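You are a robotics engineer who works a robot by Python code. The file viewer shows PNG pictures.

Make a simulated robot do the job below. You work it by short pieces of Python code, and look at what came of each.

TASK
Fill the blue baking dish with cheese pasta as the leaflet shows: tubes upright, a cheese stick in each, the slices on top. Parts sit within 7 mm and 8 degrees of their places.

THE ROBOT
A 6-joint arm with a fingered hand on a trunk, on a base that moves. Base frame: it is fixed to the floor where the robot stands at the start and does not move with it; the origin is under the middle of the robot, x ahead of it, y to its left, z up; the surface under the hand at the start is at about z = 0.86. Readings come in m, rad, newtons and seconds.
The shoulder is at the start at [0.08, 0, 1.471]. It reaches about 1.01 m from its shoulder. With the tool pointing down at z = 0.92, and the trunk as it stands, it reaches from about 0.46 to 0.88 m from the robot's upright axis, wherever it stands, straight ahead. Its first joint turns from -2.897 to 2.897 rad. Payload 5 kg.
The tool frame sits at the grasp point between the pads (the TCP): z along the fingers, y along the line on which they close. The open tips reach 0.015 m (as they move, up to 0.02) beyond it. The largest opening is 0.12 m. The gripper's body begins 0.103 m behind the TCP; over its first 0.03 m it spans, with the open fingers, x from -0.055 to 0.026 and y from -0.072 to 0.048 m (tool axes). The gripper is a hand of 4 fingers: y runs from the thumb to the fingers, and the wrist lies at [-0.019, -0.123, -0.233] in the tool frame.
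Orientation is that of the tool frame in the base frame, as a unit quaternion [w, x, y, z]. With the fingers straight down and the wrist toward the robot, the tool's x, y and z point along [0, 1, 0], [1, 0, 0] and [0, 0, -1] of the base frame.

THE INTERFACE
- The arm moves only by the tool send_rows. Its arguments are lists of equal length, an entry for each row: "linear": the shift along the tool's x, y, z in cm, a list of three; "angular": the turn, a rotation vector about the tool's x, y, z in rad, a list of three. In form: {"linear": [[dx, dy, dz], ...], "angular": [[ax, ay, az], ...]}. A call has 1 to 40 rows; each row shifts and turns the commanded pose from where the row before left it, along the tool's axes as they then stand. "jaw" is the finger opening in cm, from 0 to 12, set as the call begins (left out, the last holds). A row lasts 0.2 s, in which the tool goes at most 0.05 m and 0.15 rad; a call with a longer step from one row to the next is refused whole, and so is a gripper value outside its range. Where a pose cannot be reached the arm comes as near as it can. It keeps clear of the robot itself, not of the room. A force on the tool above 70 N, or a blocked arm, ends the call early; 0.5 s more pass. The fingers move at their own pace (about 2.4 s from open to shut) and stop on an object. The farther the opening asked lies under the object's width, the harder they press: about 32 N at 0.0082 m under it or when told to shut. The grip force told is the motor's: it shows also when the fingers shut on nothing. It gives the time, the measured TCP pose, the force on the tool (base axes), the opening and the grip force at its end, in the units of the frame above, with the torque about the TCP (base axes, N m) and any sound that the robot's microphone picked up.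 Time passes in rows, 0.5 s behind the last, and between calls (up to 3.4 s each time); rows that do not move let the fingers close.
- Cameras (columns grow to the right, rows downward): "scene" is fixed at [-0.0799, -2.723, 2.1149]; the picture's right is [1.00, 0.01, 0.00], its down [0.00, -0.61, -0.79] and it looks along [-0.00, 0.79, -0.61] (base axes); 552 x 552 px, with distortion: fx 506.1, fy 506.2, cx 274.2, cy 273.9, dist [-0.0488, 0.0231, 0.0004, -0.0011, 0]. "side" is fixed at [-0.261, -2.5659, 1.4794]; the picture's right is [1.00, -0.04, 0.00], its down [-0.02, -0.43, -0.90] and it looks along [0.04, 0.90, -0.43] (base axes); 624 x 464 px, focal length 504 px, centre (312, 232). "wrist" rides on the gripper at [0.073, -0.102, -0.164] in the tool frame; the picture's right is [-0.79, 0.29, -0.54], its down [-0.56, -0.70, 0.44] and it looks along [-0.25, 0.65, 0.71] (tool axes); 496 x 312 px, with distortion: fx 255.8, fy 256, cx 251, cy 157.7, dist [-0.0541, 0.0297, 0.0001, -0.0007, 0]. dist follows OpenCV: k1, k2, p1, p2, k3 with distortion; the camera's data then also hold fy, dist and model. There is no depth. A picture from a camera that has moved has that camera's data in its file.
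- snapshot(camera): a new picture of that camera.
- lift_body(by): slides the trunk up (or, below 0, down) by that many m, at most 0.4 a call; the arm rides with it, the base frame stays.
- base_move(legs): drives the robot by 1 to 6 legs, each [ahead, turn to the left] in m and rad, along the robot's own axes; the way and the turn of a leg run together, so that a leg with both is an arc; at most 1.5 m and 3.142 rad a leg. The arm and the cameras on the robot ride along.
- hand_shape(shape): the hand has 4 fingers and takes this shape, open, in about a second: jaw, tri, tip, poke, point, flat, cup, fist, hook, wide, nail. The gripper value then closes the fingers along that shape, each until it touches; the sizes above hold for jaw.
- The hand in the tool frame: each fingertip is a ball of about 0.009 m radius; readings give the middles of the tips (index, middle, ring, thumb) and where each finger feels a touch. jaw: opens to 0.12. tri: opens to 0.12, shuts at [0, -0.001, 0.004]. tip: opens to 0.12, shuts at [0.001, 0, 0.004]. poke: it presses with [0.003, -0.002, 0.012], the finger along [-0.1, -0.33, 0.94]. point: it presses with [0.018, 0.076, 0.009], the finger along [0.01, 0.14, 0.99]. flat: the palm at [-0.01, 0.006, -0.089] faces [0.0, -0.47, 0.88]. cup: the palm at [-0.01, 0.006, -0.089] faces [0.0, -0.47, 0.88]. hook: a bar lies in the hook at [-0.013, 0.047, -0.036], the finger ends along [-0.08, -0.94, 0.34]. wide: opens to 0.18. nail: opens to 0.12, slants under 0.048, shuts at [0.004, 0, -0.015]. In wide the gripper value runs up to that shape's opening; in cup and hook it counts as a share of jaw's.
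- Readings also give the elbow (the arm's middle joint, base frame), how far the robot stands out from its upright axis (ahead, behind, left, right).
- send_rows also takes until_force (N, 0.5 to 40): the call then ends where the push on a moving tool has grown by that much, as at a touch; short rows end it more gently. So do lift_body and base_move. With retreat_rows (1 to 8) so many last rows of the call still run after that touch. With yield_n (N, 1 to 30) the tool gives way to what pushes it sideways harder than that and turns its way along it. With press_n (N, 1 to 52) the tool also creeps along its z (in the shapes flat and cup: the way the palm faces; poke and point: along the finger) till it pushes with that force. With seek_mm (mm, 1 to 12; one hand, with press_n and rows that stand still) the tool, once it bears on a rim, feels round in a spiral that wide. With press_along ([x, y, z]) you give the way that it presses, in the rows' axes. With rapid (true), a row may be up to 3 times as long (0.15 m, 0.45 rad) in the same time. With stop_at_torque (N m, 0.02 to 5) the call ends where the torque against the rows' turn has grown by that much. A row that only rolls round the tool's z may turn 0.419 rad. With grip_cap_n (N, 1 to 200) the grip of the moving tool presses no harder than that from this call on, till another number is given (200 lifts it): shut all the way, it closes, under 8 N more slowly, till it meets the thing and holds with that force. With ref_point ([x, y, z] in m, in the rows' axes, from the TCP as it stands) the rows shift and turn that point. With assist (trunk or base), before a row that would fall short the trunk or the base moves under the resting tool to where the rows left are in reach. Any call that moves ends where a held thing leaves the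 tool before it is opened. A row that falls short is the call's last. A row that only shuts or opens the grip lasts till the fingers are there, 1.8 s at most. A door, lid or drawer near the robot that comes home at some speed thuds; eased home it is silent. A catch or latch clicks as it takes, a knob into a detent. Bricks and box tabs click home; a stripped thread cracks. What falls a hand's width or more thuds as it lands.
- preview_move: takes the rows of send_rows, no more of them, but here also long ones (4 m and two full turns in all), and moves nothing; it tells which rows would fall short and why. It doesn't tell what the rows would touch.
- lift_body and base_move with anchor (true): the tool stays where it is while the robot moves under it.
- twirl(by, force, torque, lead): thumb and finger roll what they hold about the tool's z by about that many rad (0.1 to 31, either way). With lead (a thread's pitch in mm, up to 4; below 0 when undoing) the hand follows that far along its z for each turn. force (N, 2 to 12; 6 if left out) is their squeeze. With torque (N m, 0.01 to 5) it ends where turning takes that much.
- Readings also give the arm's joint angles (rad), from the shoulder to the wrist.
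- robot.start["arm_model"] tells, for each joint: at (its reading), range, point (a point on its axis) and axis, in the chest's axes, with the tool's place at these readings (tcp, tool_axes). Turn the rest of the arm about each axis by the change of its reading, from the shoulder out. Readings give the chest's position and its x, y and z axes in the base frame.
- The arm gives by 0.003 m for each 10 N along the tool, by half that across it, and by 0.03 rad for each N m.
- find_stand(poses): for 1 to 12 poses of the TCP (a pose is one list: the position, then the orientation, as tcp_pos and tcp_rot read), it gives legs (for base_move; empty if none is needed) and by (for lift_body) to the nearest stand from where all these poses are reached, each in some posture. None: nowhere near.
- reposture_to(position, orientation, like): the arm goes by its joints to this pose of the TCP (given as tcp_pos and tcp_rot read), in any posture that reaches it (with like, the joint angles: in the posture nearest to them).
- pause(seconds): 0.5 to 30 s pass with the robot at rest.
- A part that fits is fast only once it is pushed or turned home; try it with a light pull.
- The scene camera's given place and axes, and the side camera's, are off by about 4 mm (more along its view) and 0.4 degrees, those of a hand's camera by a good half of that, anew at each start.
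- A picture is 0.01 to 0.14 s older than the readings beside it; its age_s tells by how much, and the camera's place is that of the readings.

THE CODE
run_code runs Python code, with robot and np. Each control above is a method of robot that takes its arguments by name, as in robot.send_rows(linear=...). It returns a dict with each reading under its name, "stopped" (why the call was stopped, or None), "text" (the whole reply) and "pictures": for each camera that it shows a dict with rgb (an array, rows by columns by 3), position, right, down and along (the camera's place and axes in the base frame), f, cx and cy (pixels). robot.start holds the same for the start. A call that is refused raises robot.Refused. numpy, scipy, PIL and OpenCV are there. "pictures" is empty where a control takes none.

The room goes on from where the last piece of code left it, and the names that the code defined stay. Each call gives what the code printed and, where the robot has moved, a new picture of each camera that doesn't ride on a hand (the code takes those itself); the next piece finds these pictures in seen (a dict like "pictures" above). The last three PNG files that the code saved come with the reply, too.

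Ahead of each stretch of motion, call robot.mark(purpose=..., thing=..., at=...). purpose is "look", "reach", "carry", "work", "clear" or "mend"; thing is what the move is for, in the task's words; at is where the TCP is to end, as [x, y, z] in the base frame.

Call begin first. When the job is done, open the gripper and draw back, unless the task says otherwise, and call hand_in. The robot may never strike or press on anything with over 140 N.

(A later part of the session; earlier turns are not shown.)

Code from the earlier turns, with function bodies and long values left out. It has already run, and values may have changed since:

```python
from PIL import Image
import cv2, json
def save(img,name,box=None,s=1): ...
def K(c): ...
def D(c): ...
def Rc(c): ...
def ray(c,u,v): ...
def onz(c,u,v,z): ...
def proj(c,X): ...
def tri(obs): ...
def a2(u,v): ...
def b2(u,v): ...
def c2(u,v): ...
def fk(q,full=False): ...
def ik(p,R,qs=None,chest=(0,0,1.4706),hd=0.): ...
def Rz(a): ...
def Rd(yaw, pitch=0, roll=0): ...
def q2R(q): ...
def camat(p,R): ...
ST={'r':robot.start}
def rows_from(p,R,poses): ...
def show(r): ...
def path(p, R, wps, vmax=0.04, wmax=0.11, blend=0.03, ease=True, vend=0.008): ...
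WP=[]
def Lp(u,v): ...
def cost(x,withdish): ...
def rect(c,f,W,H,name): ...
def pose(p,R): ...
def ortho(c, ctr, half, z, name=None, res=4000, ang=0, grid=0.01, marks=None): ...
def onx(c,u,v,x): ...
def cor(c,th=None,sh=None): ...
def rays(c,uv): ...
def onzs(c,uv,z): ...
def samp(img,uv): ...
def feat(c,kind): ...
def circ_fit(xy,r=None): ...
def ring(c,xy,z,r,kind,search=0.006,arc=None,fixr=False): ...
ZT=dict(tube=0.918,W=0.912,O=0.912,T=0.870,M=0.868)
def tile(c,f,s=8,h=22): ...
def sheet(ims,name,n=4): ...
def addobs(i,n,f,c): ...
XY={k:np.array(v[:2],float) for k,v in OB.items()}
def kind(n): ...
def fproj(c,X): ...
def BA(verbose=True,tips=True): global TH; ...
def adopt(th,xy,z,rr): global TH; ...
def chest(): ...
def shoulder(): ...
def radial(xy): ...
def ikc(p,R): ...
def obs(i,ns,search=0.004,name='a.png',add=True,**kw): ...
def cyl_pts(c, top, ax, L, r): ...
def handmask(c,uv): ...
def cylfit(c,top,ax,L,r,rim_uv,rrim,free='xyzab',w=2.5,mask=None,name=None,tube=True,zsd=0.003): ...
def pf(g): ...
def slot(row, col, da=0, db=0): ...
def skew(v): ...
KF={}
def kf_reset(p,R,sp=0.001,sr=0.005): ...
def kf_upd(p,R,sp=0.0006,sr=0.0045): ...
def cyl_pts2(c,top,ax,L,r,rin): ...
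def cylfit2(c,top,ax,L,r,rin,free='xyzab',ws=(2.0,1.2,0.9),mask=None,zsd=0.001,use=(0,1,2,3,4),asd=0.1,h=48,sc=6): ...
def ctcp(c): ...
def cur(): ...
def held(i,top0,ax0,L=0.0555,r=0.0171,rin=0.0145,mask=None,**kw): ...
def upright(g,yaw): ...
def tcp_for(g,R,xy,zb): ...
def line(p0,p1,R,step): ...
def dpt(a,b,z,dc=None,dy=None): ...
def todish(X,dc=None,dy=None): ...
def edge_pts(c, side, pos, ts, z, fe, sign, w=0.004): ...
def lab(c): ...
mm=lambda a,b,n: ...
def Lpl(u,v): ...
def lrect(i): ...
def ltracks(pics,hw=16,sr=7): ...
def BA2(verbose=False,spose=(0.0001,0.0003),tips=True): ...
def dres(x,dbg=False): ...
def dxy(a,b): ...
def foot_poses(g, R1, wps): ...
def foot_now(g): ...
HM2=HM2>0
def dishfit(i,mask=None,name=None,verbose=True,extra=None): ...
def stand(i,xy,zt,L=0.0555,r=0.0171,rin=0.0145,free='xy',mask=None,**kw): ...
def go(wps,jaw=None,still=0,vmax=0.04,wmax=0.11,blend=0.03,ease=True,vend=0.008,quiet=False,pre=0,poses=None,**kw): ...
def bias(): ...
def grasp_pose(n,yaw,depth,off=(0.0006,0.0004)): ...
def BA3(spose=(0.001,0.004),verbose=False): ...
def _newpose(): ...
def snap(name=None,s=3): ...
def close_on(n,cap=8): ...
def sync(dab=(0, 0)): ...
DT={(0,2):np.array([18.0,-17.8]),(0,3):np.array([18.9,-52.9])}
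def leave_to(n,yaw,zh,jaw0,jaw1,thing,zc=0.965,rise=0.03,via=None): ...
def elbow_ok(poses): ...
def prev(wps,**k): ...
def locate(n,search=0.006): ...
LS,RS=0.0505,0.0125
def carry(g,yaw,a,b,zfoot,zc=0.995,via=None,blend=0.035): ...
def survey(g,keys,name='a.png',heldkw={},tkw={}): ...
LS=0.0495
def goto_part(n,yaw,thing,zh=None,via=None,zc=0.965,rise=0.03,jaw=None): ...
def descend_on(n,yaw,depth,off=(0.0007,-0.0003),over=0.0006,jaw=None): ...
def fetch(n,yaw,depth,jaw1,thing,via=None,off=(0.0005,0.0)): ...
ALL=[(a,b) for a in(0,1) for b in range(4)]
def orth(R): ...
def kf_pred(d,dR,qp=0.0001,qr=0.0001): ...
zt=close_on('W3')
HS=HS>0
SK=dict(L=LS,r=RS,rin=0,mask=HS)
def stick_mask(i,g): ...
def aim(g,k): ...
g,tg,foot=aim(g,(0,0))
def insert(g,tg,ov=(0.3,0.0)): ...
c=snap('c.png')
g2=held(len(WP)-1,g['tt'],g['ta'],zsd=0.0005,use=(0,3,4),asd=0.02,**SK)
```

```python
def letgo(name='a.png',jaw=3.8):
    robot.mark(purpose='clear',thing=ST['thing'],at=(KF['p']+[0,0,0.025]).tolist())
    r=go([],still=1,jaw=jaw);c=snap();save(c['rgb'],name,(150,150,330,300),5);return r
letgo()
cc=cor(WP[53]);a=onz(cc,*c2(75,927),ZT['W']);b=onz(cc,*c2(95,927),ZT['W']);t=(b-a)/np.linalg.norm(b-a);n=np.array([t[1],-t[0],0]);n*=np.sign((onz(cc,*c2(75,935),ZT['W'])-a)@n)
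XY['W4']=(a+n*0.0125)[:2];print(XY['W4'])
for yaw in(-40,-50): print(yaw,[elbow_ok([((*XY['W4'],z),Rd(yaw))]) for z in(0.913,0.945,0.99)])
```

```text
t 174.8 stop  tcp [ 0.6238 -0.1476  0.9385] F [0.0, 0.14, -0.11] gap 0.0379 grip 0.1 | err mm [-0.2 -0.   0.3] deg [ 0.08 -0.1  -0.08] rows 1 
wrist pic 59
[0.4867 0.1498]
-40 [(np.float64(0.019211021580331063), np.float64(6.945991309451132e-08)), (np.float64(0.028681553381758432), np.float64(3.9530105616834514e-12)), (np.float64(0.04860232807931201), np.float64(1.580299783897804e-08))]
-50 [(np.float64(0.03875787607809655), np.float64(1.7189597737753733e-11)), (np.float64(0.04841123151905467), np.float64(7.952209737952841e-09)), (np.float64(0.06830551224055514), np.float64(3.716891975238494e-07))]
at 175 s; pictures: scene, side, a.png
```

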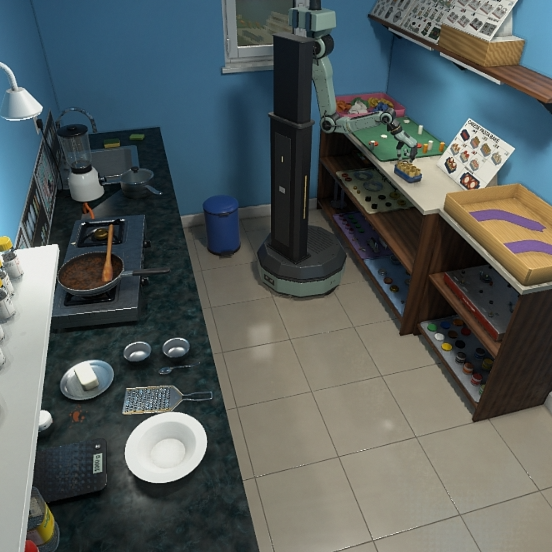

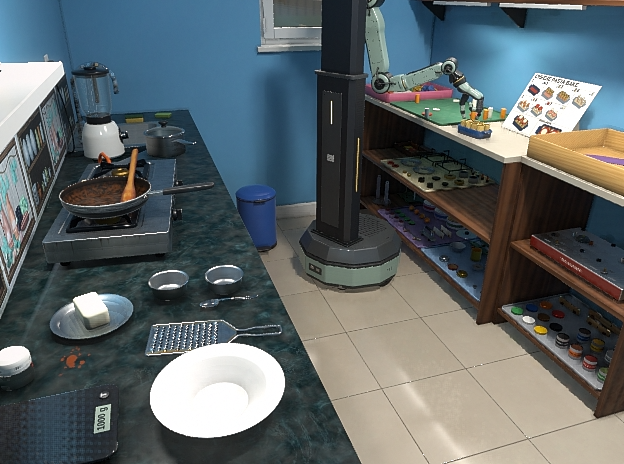

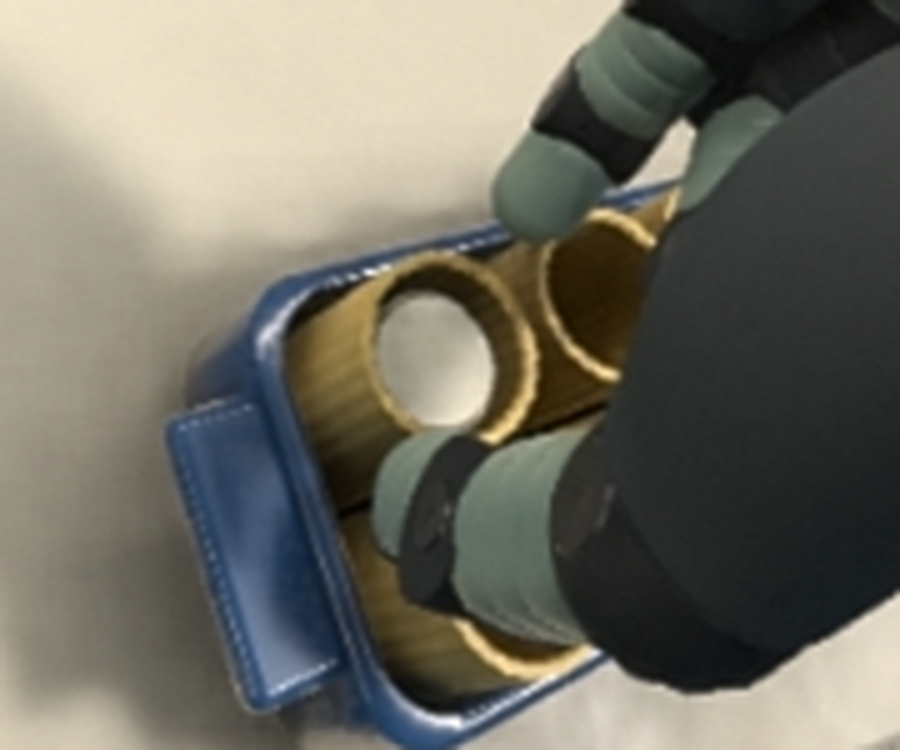

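```python
def fetch_stick(n,yaw,thing,search=0.006,via=None,depth=0.0055):
    goto_part(n,yaw,thing,via=via,rise=0.02,zc=0.96)
    g0=locate(n,search);assert np.linalg.norm(cur()[0][:2]-XY[n])<0.012 and sum(g0['n'])>45
    g1=descend_on(n,yaw,depth,off=(0.0008,-0.0008),over=0.0003);p,R=cur();e=R.T@(g1['top']-p)
    sheet([g0['im'],g1['im']],'b.png',2)
    assert np.abs(e[:2]-[0.0008,-0.0008]).max()<0.0022 and -0.005<e[2]<-0.0006,e
    zt=close_on(n);c=snap();g=held(len(WP)-1,[0.001,-0.0015,zt],[0,0,1],ws=(3,2,1.2,0.9),**SK)
    sheet([g0['im'],g1['im'],g['im']],'b.png',3)
    assert abs(g['ta'][0])<0.08 and abs(g['ta'][1])<0.08 and ST['r']['finger_gap']>0.016
    return g
import warnings;warnings.filterwarnings('ignore')
g=fetch_stick('W4',-48,'white cheese stick',search=0.01)
r,R1=carry(g,-35,*DT[(1,1)],0.931,via=[((0.545,0.05,0.995),Rd(-44))])
g,tg,foot=aim(g,(1,1))
```

```text
preview 13 every row is in reach elbow 0.044 ik 0.0
t 177.8 stop  tcp [0.4854 0.1502 0.9436] F [0.6, 0.2, -0.7] gap 0.0377 grip 0.0 | err mm [-1.3  0.4 -0.7] deg [-0.2  -0.17  0.08] rows 14 
wrist pic 60
  W4 at [0.4871 0.1506 0.9164] moved [0.3 0.7] ring [-0.  0.] [16, 4, 16, 22, 17] in tool [ 1.5  0.7 27.3]
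t 178.8 stop  tcp [0.4872 0.149  0.9153] F [-0.3, 0.6, -0.2] gap 0.0377 grip 0.0 | err mm [ 0.2 -0.5  1. ] deg [-0.15 -0.11  0.02] rows 3 
wrist pic 61
  W4 at [0.4874 0.1493 0.9164] moved [ 0.3 -1.3] ring [ 0.8 -0.5] [16, 5, 19, 19, 18] in tool [ 0.3 -0.1 -1. ]
t 180.1 stop  tcp [0.4874 0.1491 0.9155] F [-0.09, -0.02, 0.22] gap 0.0218 grip 8.0 | err mm [ 0.2 -0.1  0.6] deg [-0.14 -0.12  0.03] rows 1 
 touch [[0.0006, 0.0105, 0.0055], None, None, [0.0013, -0.0135, 0.0034]]
wrist pic 62
 held: top [ 0.7 -2.1 -1.1] bot [ 1.  -1.2 48.3] tilt [0.4 1. ] world bot [0.4874 0.1505 0.8671] [16, 0, 19, 19, 10] 0.19
preview 15 every row is in reach elbow 0.038 ik 0.0
t 183.5 stop  tcp [ 0.6067 -0.1933  0.9782] F [0.5, -0.4, -0.1] gap 0.0203 grip 7.8 | err mm [ 0.4 -0.5 -1.1] deg [-0.06  0.08 -0.38] rows 16 
wrist pic 63
 held: top [ 1.1 -1.9 -1.2] bot [ 1.2 -1.2 48.3] tilt [0.2 0.8] world bot [ 0.6054 -0.1914  0.9299] [13, 0, 24, 17, 7] 0.11
  shifts {(0, 0): ([0.5, -0.3], 40), (0, 1): ([0.5, -0.9], 40), (0, 2): ([0.4, -1.1], 40), (0, 3): ([0.1, -1.2], 24), (1, 0): ([0.5, -0.5], 40), (1, 1): ([0.4, -0.6], 20), (1, 2): ([0.3, 0.5], 4), (1, 3): ([0.4, -0.8], 4)}
 dish 63 shift ab mm [0.46 0.04] yaw -0.12 sd [0.1  0.18 0.08] {('a', 1, False): (20, 0.01), ('a', -1, False): (9, 0.01), ('b', 1, True): (10, 0.0)}
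  target by group [-17.3  18.8] own [-17.4  19.1] 20 foot [-17.5  19.1] 0.9299 axis [-0.3 -0.1]
at 184 s; pictures: scene, side, b.png, c.png, a.png
```

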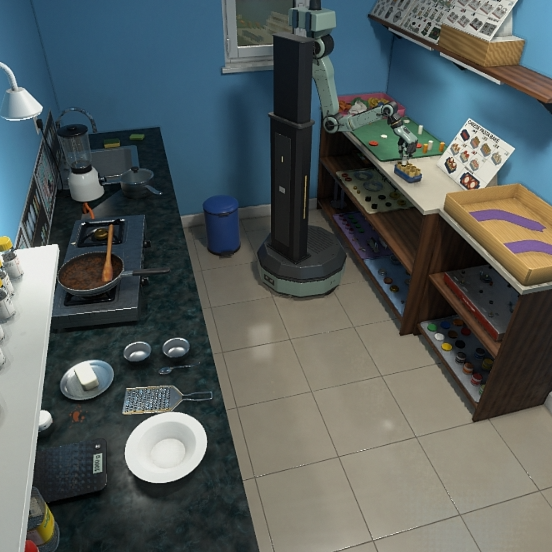

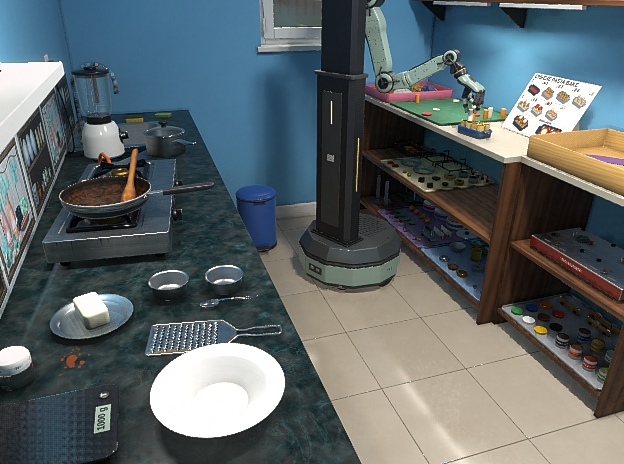

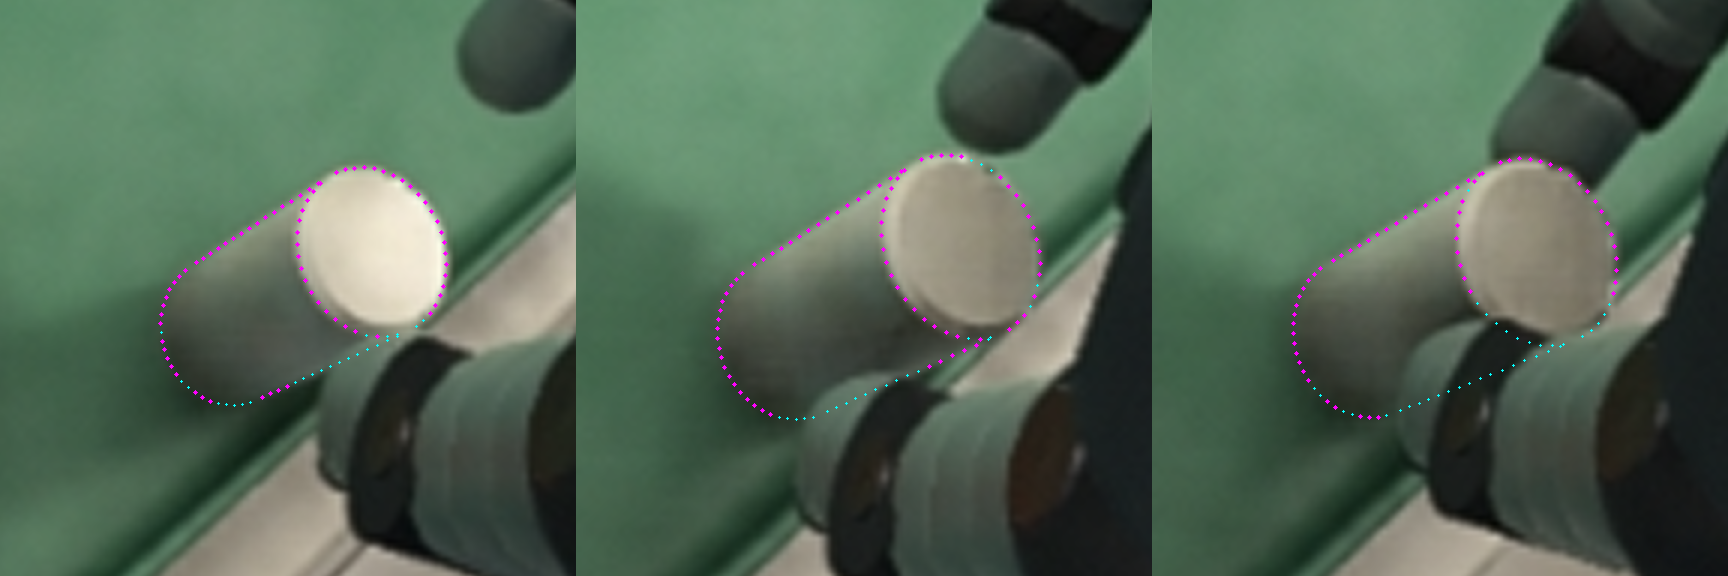

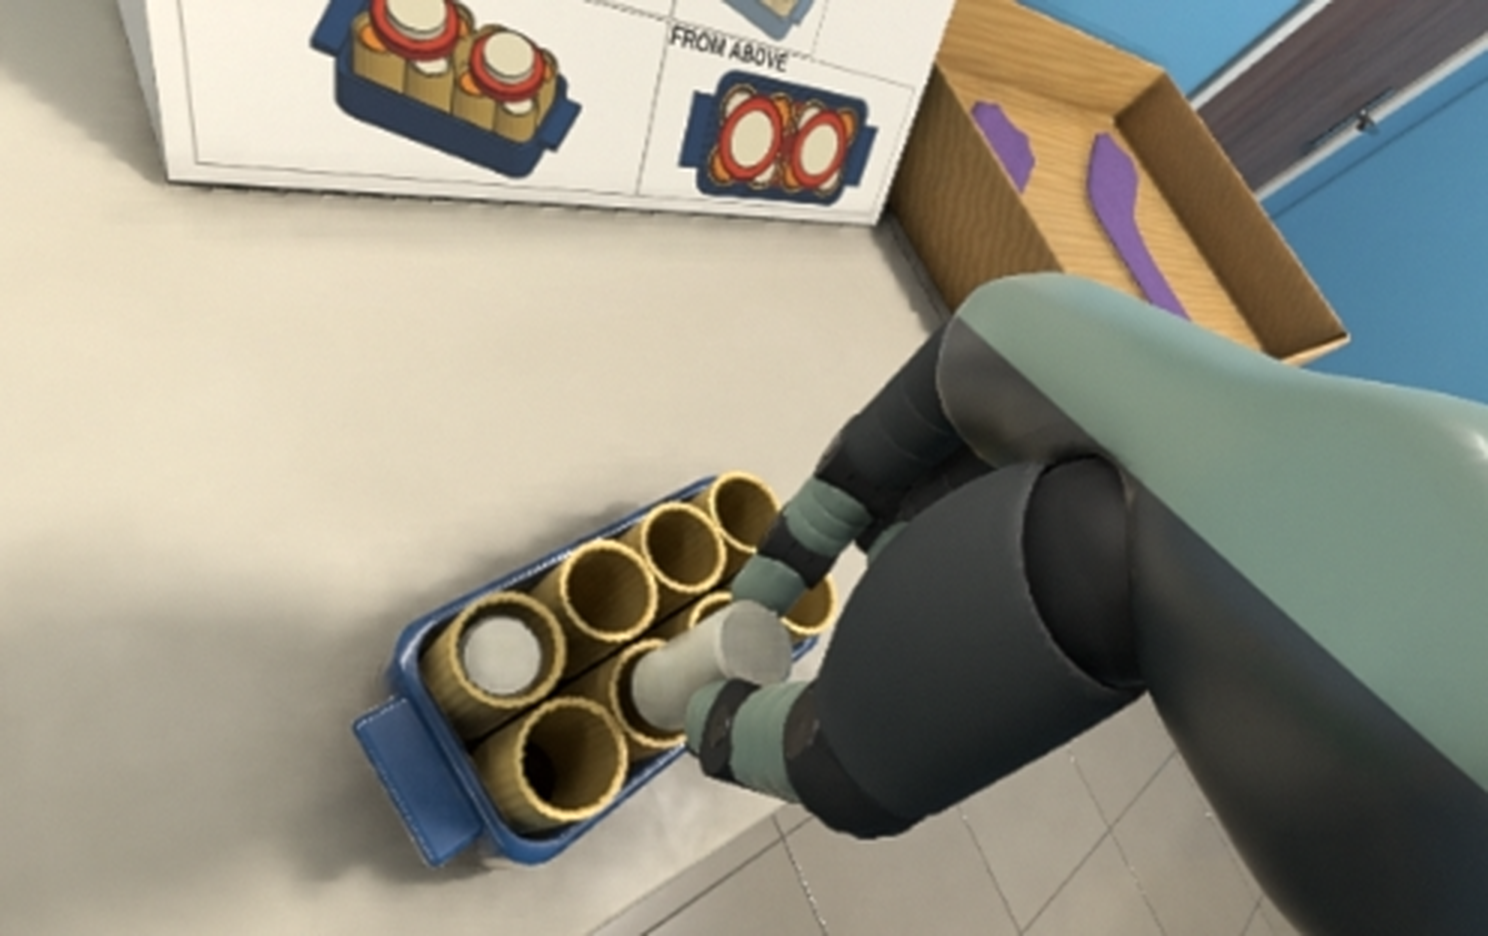

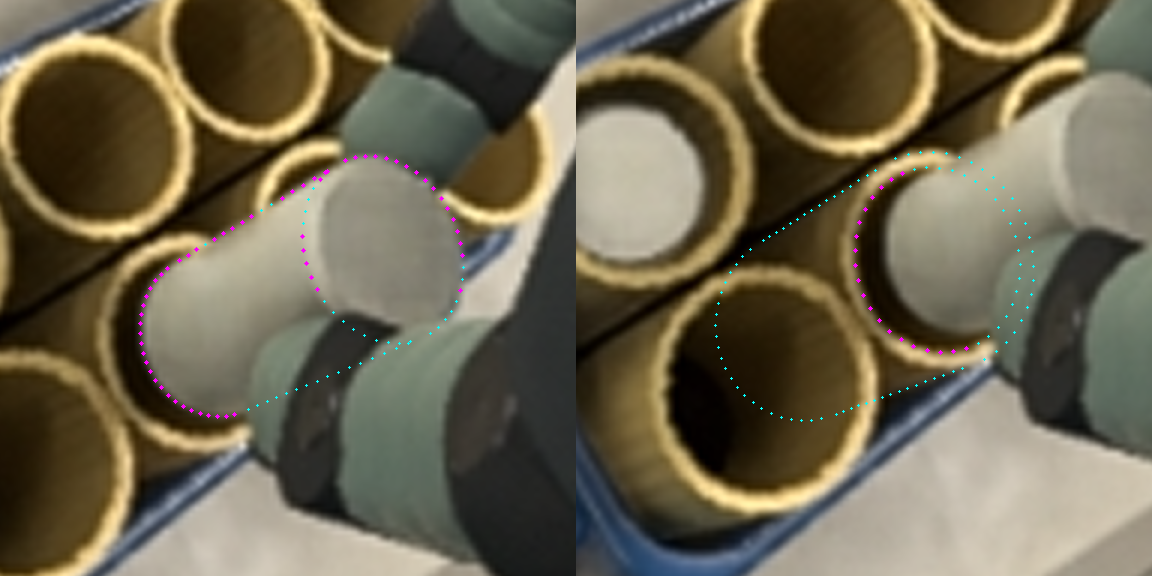

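```python
def put(g,tg):
    r=insert(g,tg);assert not r['stopped']
    c=snap();g2=held(len(WP)-1,g['tt'],g['ta'],zsd=0.0005,use=(0,3,4),asd=0.02,**SK)
    assert np.linalg.norm(g2['tt']-g['tt'])<0.0015 and g2['n'][3]>=8
    letgo('d.png')
put(g,tg)
for n in('W1','W2','O1','O2','O3'): XY[n]=XY[n]+[0.001,0]
g=fetch_stick('W2',-5,'white cheese stick')
r,R1=carry(g,-25,*DT[(0,2)],0.931)
g,tg,foot=aim(g,(0,2))
Image.open('d.png').save('e.png')
```

```text
t 186.5 stop  tcp [ 0.6051 -0.1937  0.9393] F [0.4, -0.2, 0.2] gap 0.0203 grip 8.5 | err mm [-1.5 -0.2  1.9] deg [-0.16  0.31 -0.3 ] rows 13 
None [-19.1424  19.3656   0.891 ] [[0.0007, 0.0107, 0.0053], None, None, [0.0013, -0.0139, 0.0035]]
wrist pic 64
 held: top [ 1.  -1.9 -1.2] bot [ 1.2 -1.  48.3] tilt [0.3 1.1] world bot [ 0.6041 -0.192   0.8911] [11, 0, 0, 19, 10] 0.11
t 188.2 stop  tcp [ 0.6051 -0.1936  0.9397] F [-0.09, 0.06, 0.05] gap 0.0381 grip 0.1 | err mm [-0.6 -0.   1.2] deg [-0.16  0.22 -0.27] rows 1 
wrist pic 65
preview 15 every row is in reach elbow 0.106 ik 0.0
t 191.7 stop  tcp [0.839  0.1566 0.9443] F [0.1, 0.5, -0.3] gap 0.0367 grip 0.2 | err mm [ 0.4  0.4 -0.1] deg [ 0.09 -0.08 -0.17] rows 16 
wrist pic 66
  W2 at [0.8386 0.1567 0.9164] moved [0.  0.5] ring [-0.1 -0. ] [13, 3, 23, 23, 15] in tool [ 0.1 -0.4 27.9]
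t 192.7 stop  tcp [0.8382 0.1555 0.914 ] F [0.6, -0.1, -0.5] gap 0.0367 grip 0.1 | err mm [-1.1 -0.3 -0.3] deg [ 0.05 -0.07 -0.17] rows 3 
wrist pic 67
  W2 at [0.8372 0.1566 0.9164] moved [-1.3 -0.1] ring [-0.  0.] [15, 6, 20, 22, 18] in tool [ 1.  -1.1 -2.3]
t 194.2 stop  tcp [0.8381 0.1554 0.9142] F [0.02, -0.14, 0.15] gap 0.02 grip 7.9 | err mm [-0.6 -0.3 -0. ] deg [ 0.04 -0.1  -0.16] rows 1 
 touch [[0.0009, 0.01, 0.0044], None, None, [-0.0002, -0.0132, 0.0025]]
wrist pic 68
 held: top [ 1.3 -2.7 -2.4] bot [ 1.5 -1.5 47.1] tilt [0.2 1.5] world bot [0.8369 0.157  0.8671] [14, 0, 24, 19, 11] 0.1
preview 16 every row is in reach elbow 0.12 ik 0.0
t 197.8 stop  tcp [ 0.656  -0.2111  0.9776] F [-0.1, -0.1, -0.7] gap 0.0207 grip 8.4 | err mm [-0.1  1.1 -0.5] deg [-0.07  0.18 -0.02] rows 17 
wrist pic 69
 held: top [ 1.7 -2.1 -2.4] bot [ 2.  -2.  47.1] tilt [0.3 0. ] world bot [ 0.6536 -0.2082  0.9305] [13, 0, 24, 19, 5] 0.17
  shifts {(0, 0): ([0.4, 0.0], 40), (0, 1): ([0.5, -0.2], 40), (0, 2): ([0.6, -0.2], 14), (0, 3): ([0.0, 0.0], 0), (1, 1): ([0.4, -0.1], 40), (1, 2): ([0.6, -0.9], 22), (1, 3): ([0.0, 0.0], 0)}
 dish 69 shift ab mm [0.45 0.2 ] yaw 0.05 sd [0.16 0.32 0.09] {('a', 1, False): (25, -0.02), ('a', -1, False): (6, 0.02), ('b', 1, True): (3, 0.07)}
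  target by group [ 19.3 -18.4] own [ 19.5 -18.5] 14 foot [ 19.1 -16.4] 0.9305 axis [-1.4  0.7]
at 198 s; pictures: scene, side, c.png, a.png, e.png
```

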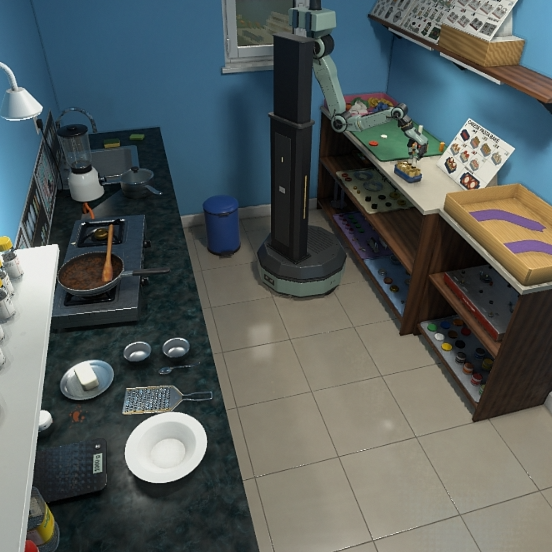

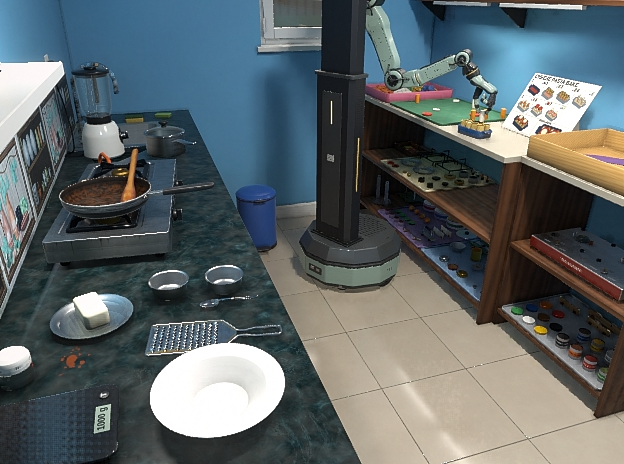

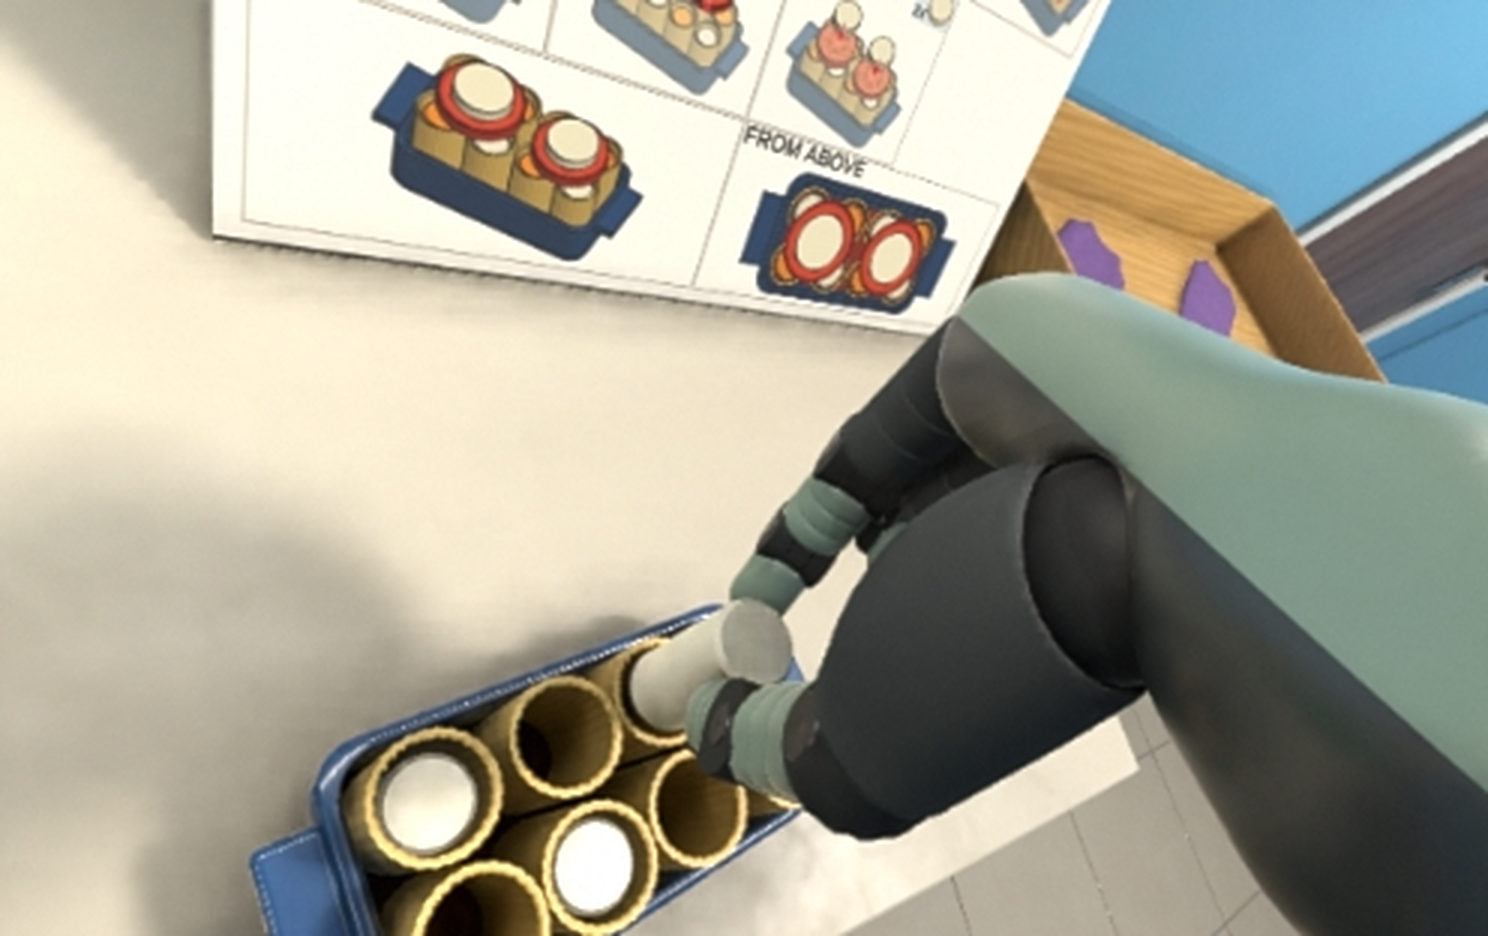

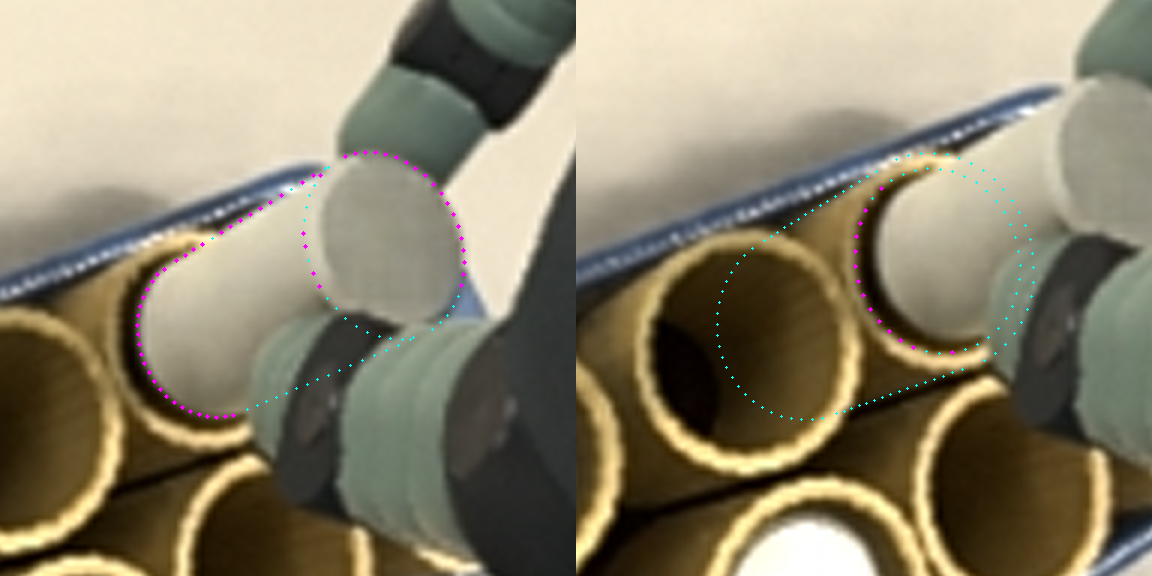

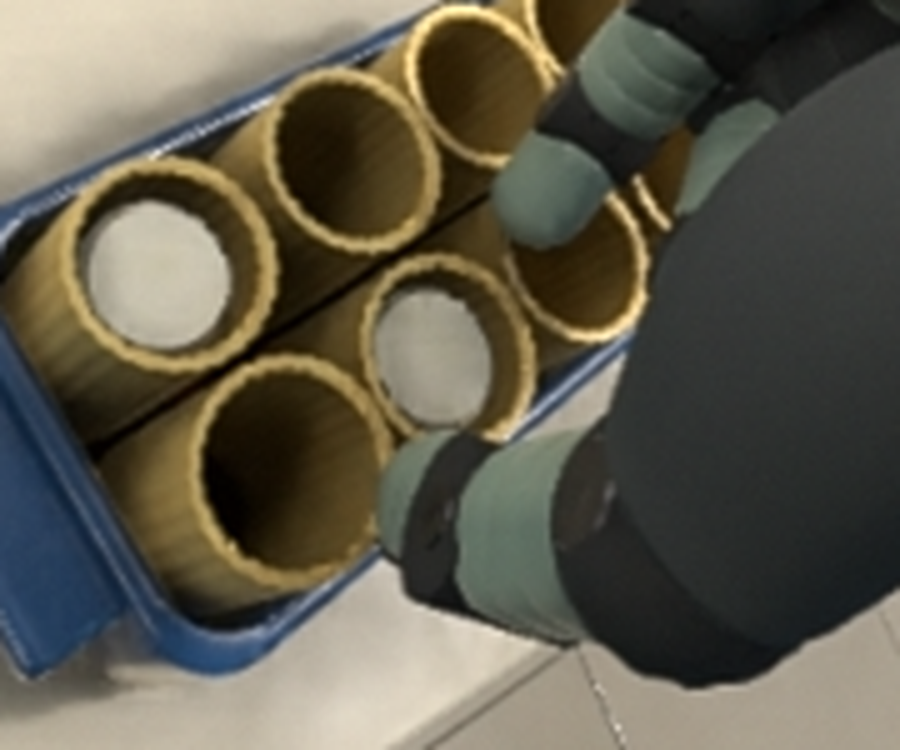

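```python
insert.__defaults__=((0.0,0.0),)
put(g,tg)
ims=[ortho(cor(WP[i]),c_,(0.06,0.1),0.8625,None,ang=15.3,res=3500,marks=m) for i,c_,m in [(4,(0.87,0.41),[(*XY['W1'],0.0125)]),(0,(0.83,0.62),[(*XY['M1'],0.02)]),(47,(0.83,0.62),[(*XY['M1'],0.02)]),(66,(0.94,0.16),[(*XY['O1'],0.0125)])]]
sheet(ims,'a.png',2)
save(WP[47]['rgb'],'b.png',None,3)
for i in(5,16,41,47,66): 
    rd=WP[i]['read'];print(i,rd['stands out'],rd['tcp_pos'],rd['finger_gap'])
```

```text
t 200.9 stop  tcp [ 0.6558 -0.2132  0.9375] F [0.1, -0.2, 0.3] gap 0.0207 grip 7.8 | err mm [-0.1 -0.9  0. ] deg [ 0.18  0.03 -0.03] rows 13 
None [ 18.9766 -19.0846   0.8904] [[0.0019, 0.0105, 0.0053], None, None, [0.0005, -0.0138, 0.003]]
wrist pic 70
 held: top [ 1.5 -2.  -2.5] bot [ 1.8 -1.8 47. ] tilt [0.3 0.2] world bot [ 0.6548 -0.2109  0.8905] [12, 0, 0, 20, 9] 0.17
t 202.6 stop  tcp [ 0.6558 -0.2133  0.9374] F [0.13, -0.09, -0.15] gap 0.0367 grip 0.0 | err mm [ 0.  -0.5 -0.1] deg [ 0.16  0.01 -0.02] rows 1 
wrist pic 71
5 [0.775, 0.296, 0.338, 0.338] [0.7719, 0.3305, 0.9443] 0.05
16 [0.296, 0.296, 0.338, 0.658] [0.653, -0.2505, 0.983] 0.0268
41 [0.834, 0.296, 0.338, 0.338] [0.7197, 0.4819, 0.95] 0.0363
47 [0.896, 0.296, 0.338, 0.338] [0.7418, 0.5495, 0.9506] 0.0361
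66 [0.698, 0.296, 0.338, 0.479] [0.8394, 0.1573, 0.9438] 0.0367
at 203 s; pictures: scene, side, d.png, a.png, b.png
```

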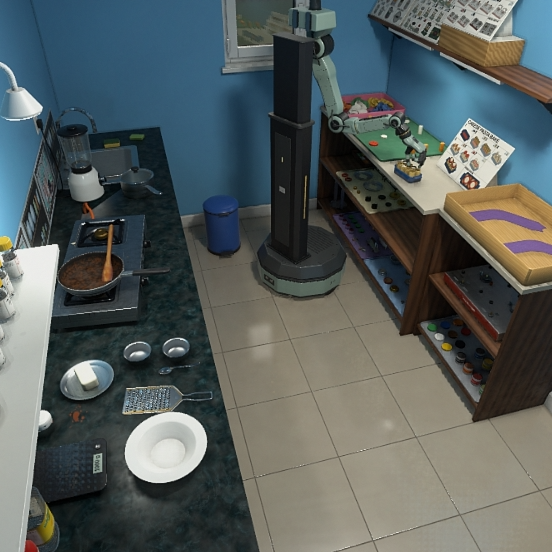

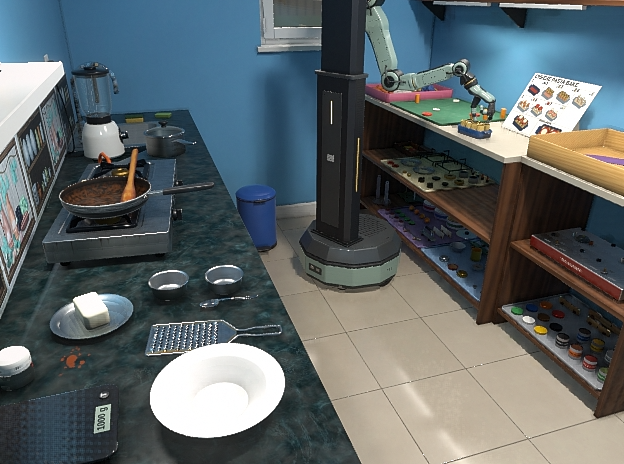

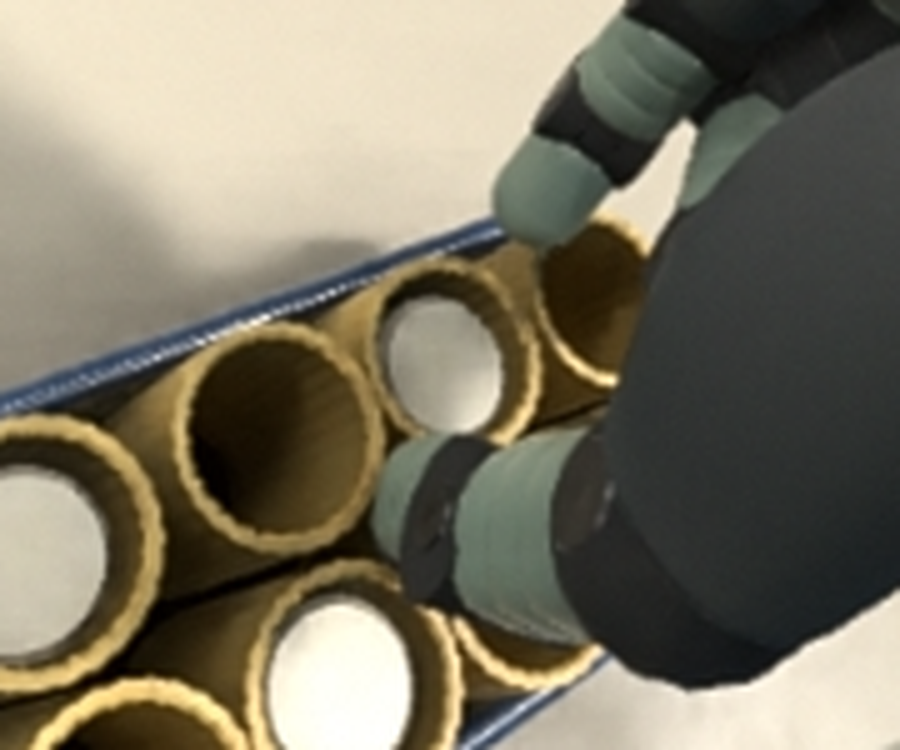

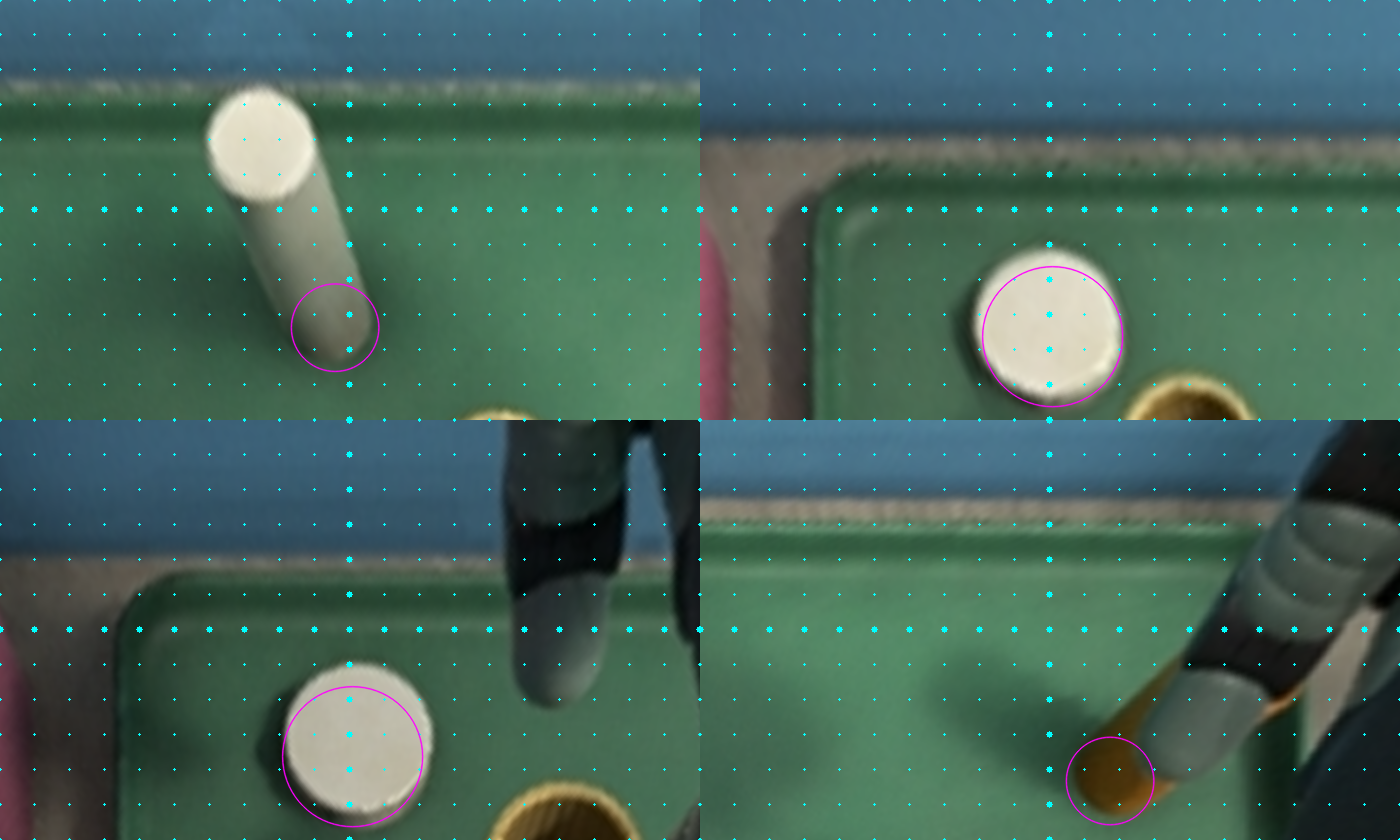

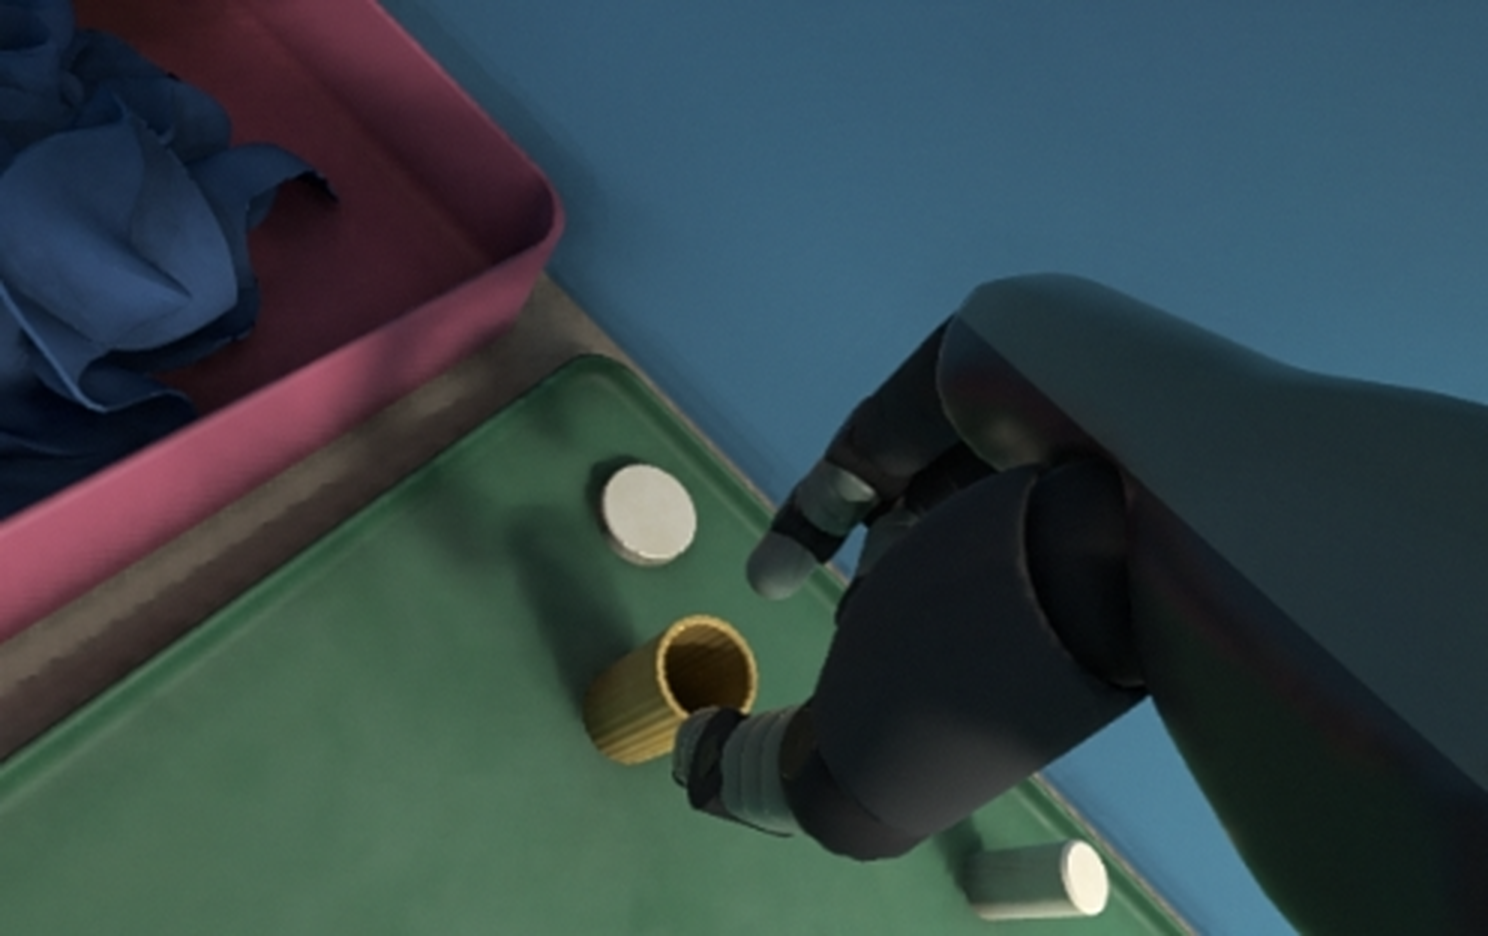

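```python
g=fetch_stick('W1',8,'white cheese stick')
r,R1=carry(g,-20,*DT[(1,3)],0.931)
g,tg,foot=aim(g,(1,3))
```

```text
preview 21 every row is in reach elbow 0.116 ik 0.0
t 207.2 stop  tcp [0.8371 0.4048 0.9457] F [0.0, 0.3, -0.4] gap 0.0367 grip 0.0 | err mm [ 0.5 -0.6  1.4] deg [ 0.04  0.16 -0.27] rows 22 
wrist pic 72
  W1 at [0.836  0.4056 0.9164] moved [-0.6  0.2] ring [ 0.6 -1. ] [13, 4, 14, 18, 13] in tool [ 0.8 -0.9 29.4]
t 208.5 stop  tcp [0.8375 0.4045 0.9137] F [0.4, 0.2, 0.5] gap 0.0367 grip 0.1 | err mm [ 0.6 -0.4 -0.6] deg [-0.02  0.11 -0.35] rows 4 
wrist pic 73
  W1 at [0.8356 0.4047 0.9164] moved [-0.4 -0.9] ring [-0.1 -0.7] [13, 5, 7, 19, 17] in tool [ 0.5 -1.9 -2.6]
t 210.0 stop  tcp [0.8378 0.4048 0.9128] F [-0.07, 0.02, -0.04] gap 0.0211 grip 8.3 | err mm [ 0.6  0.2 -1.2] deg [-0.04  0.11 -0.34] rows 1 
 touch [[0.0022, 0.0103, 0.0044], None, None, [0.0003, -0.0153, 0.0033]]
wrist pic 74
 held: top [-0.3 -3.4 -2.9] bot [ 0.1 -1.6 46.5] tilt [0.4 2.1] world bot [0.8361 0.4047 0.8663] [12, 0, 11, 18, 6] 0.19
preview 23 every row is in reach elbow 0.105 ik 0.0
t 215.1 stop  tcp [ 0.6379 -0.2581  0.9781] F [-0.2, -0.6, -0.9] gap 0.0209 grip 7.7 | err mm [-1.4  0.9  0.6] deg [ 0.1  -0.21  0.18] rows 24 
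wrist pic 75
 held: top [-0.1 -2.7 -3. ] bot [ 0.3 -2.  46.5] tilt [0.5 0.9] world bot [ 0.6346 -0.2568  0.9317] [14, 0, 23, 19, 5] 0.1
  shifts {(0, 0): ([0.5, -0.3], 40), (0, 1): ([0.6, -0.8], 40), (0, 2): ([0.5, -0.8], 40), (0, 3): ([0.1, -1.7], 40), (1, 0): ([0.4, -0.7], 40), (1, 1): ([0.3, -0.6], 40), (1, 2): ([0.6, -1.4], 40), (1, 3): ([0.6, -0.9], 13)}
 dish 75 shift ab mm [ 0.31 -0.58] yaw 0.04 sd [0.07 0.11 0.11] {('a', 1, False): (9, 0.18), ('a', -1, False): (24, 0.07), ('b', 1, False): (4, 0.08), ('b', 1, True): (10, -0.03), ('b', -1, True): (3, 0.18)}
  target by group [-17.4 -55.1] own [-17.3 -55.2] 13 foot [-18.6 -52.5] 0.9317 axis [-0.9  0.6]
at 215 s; pictures: scene, side, b.png, c.png, a.png
```

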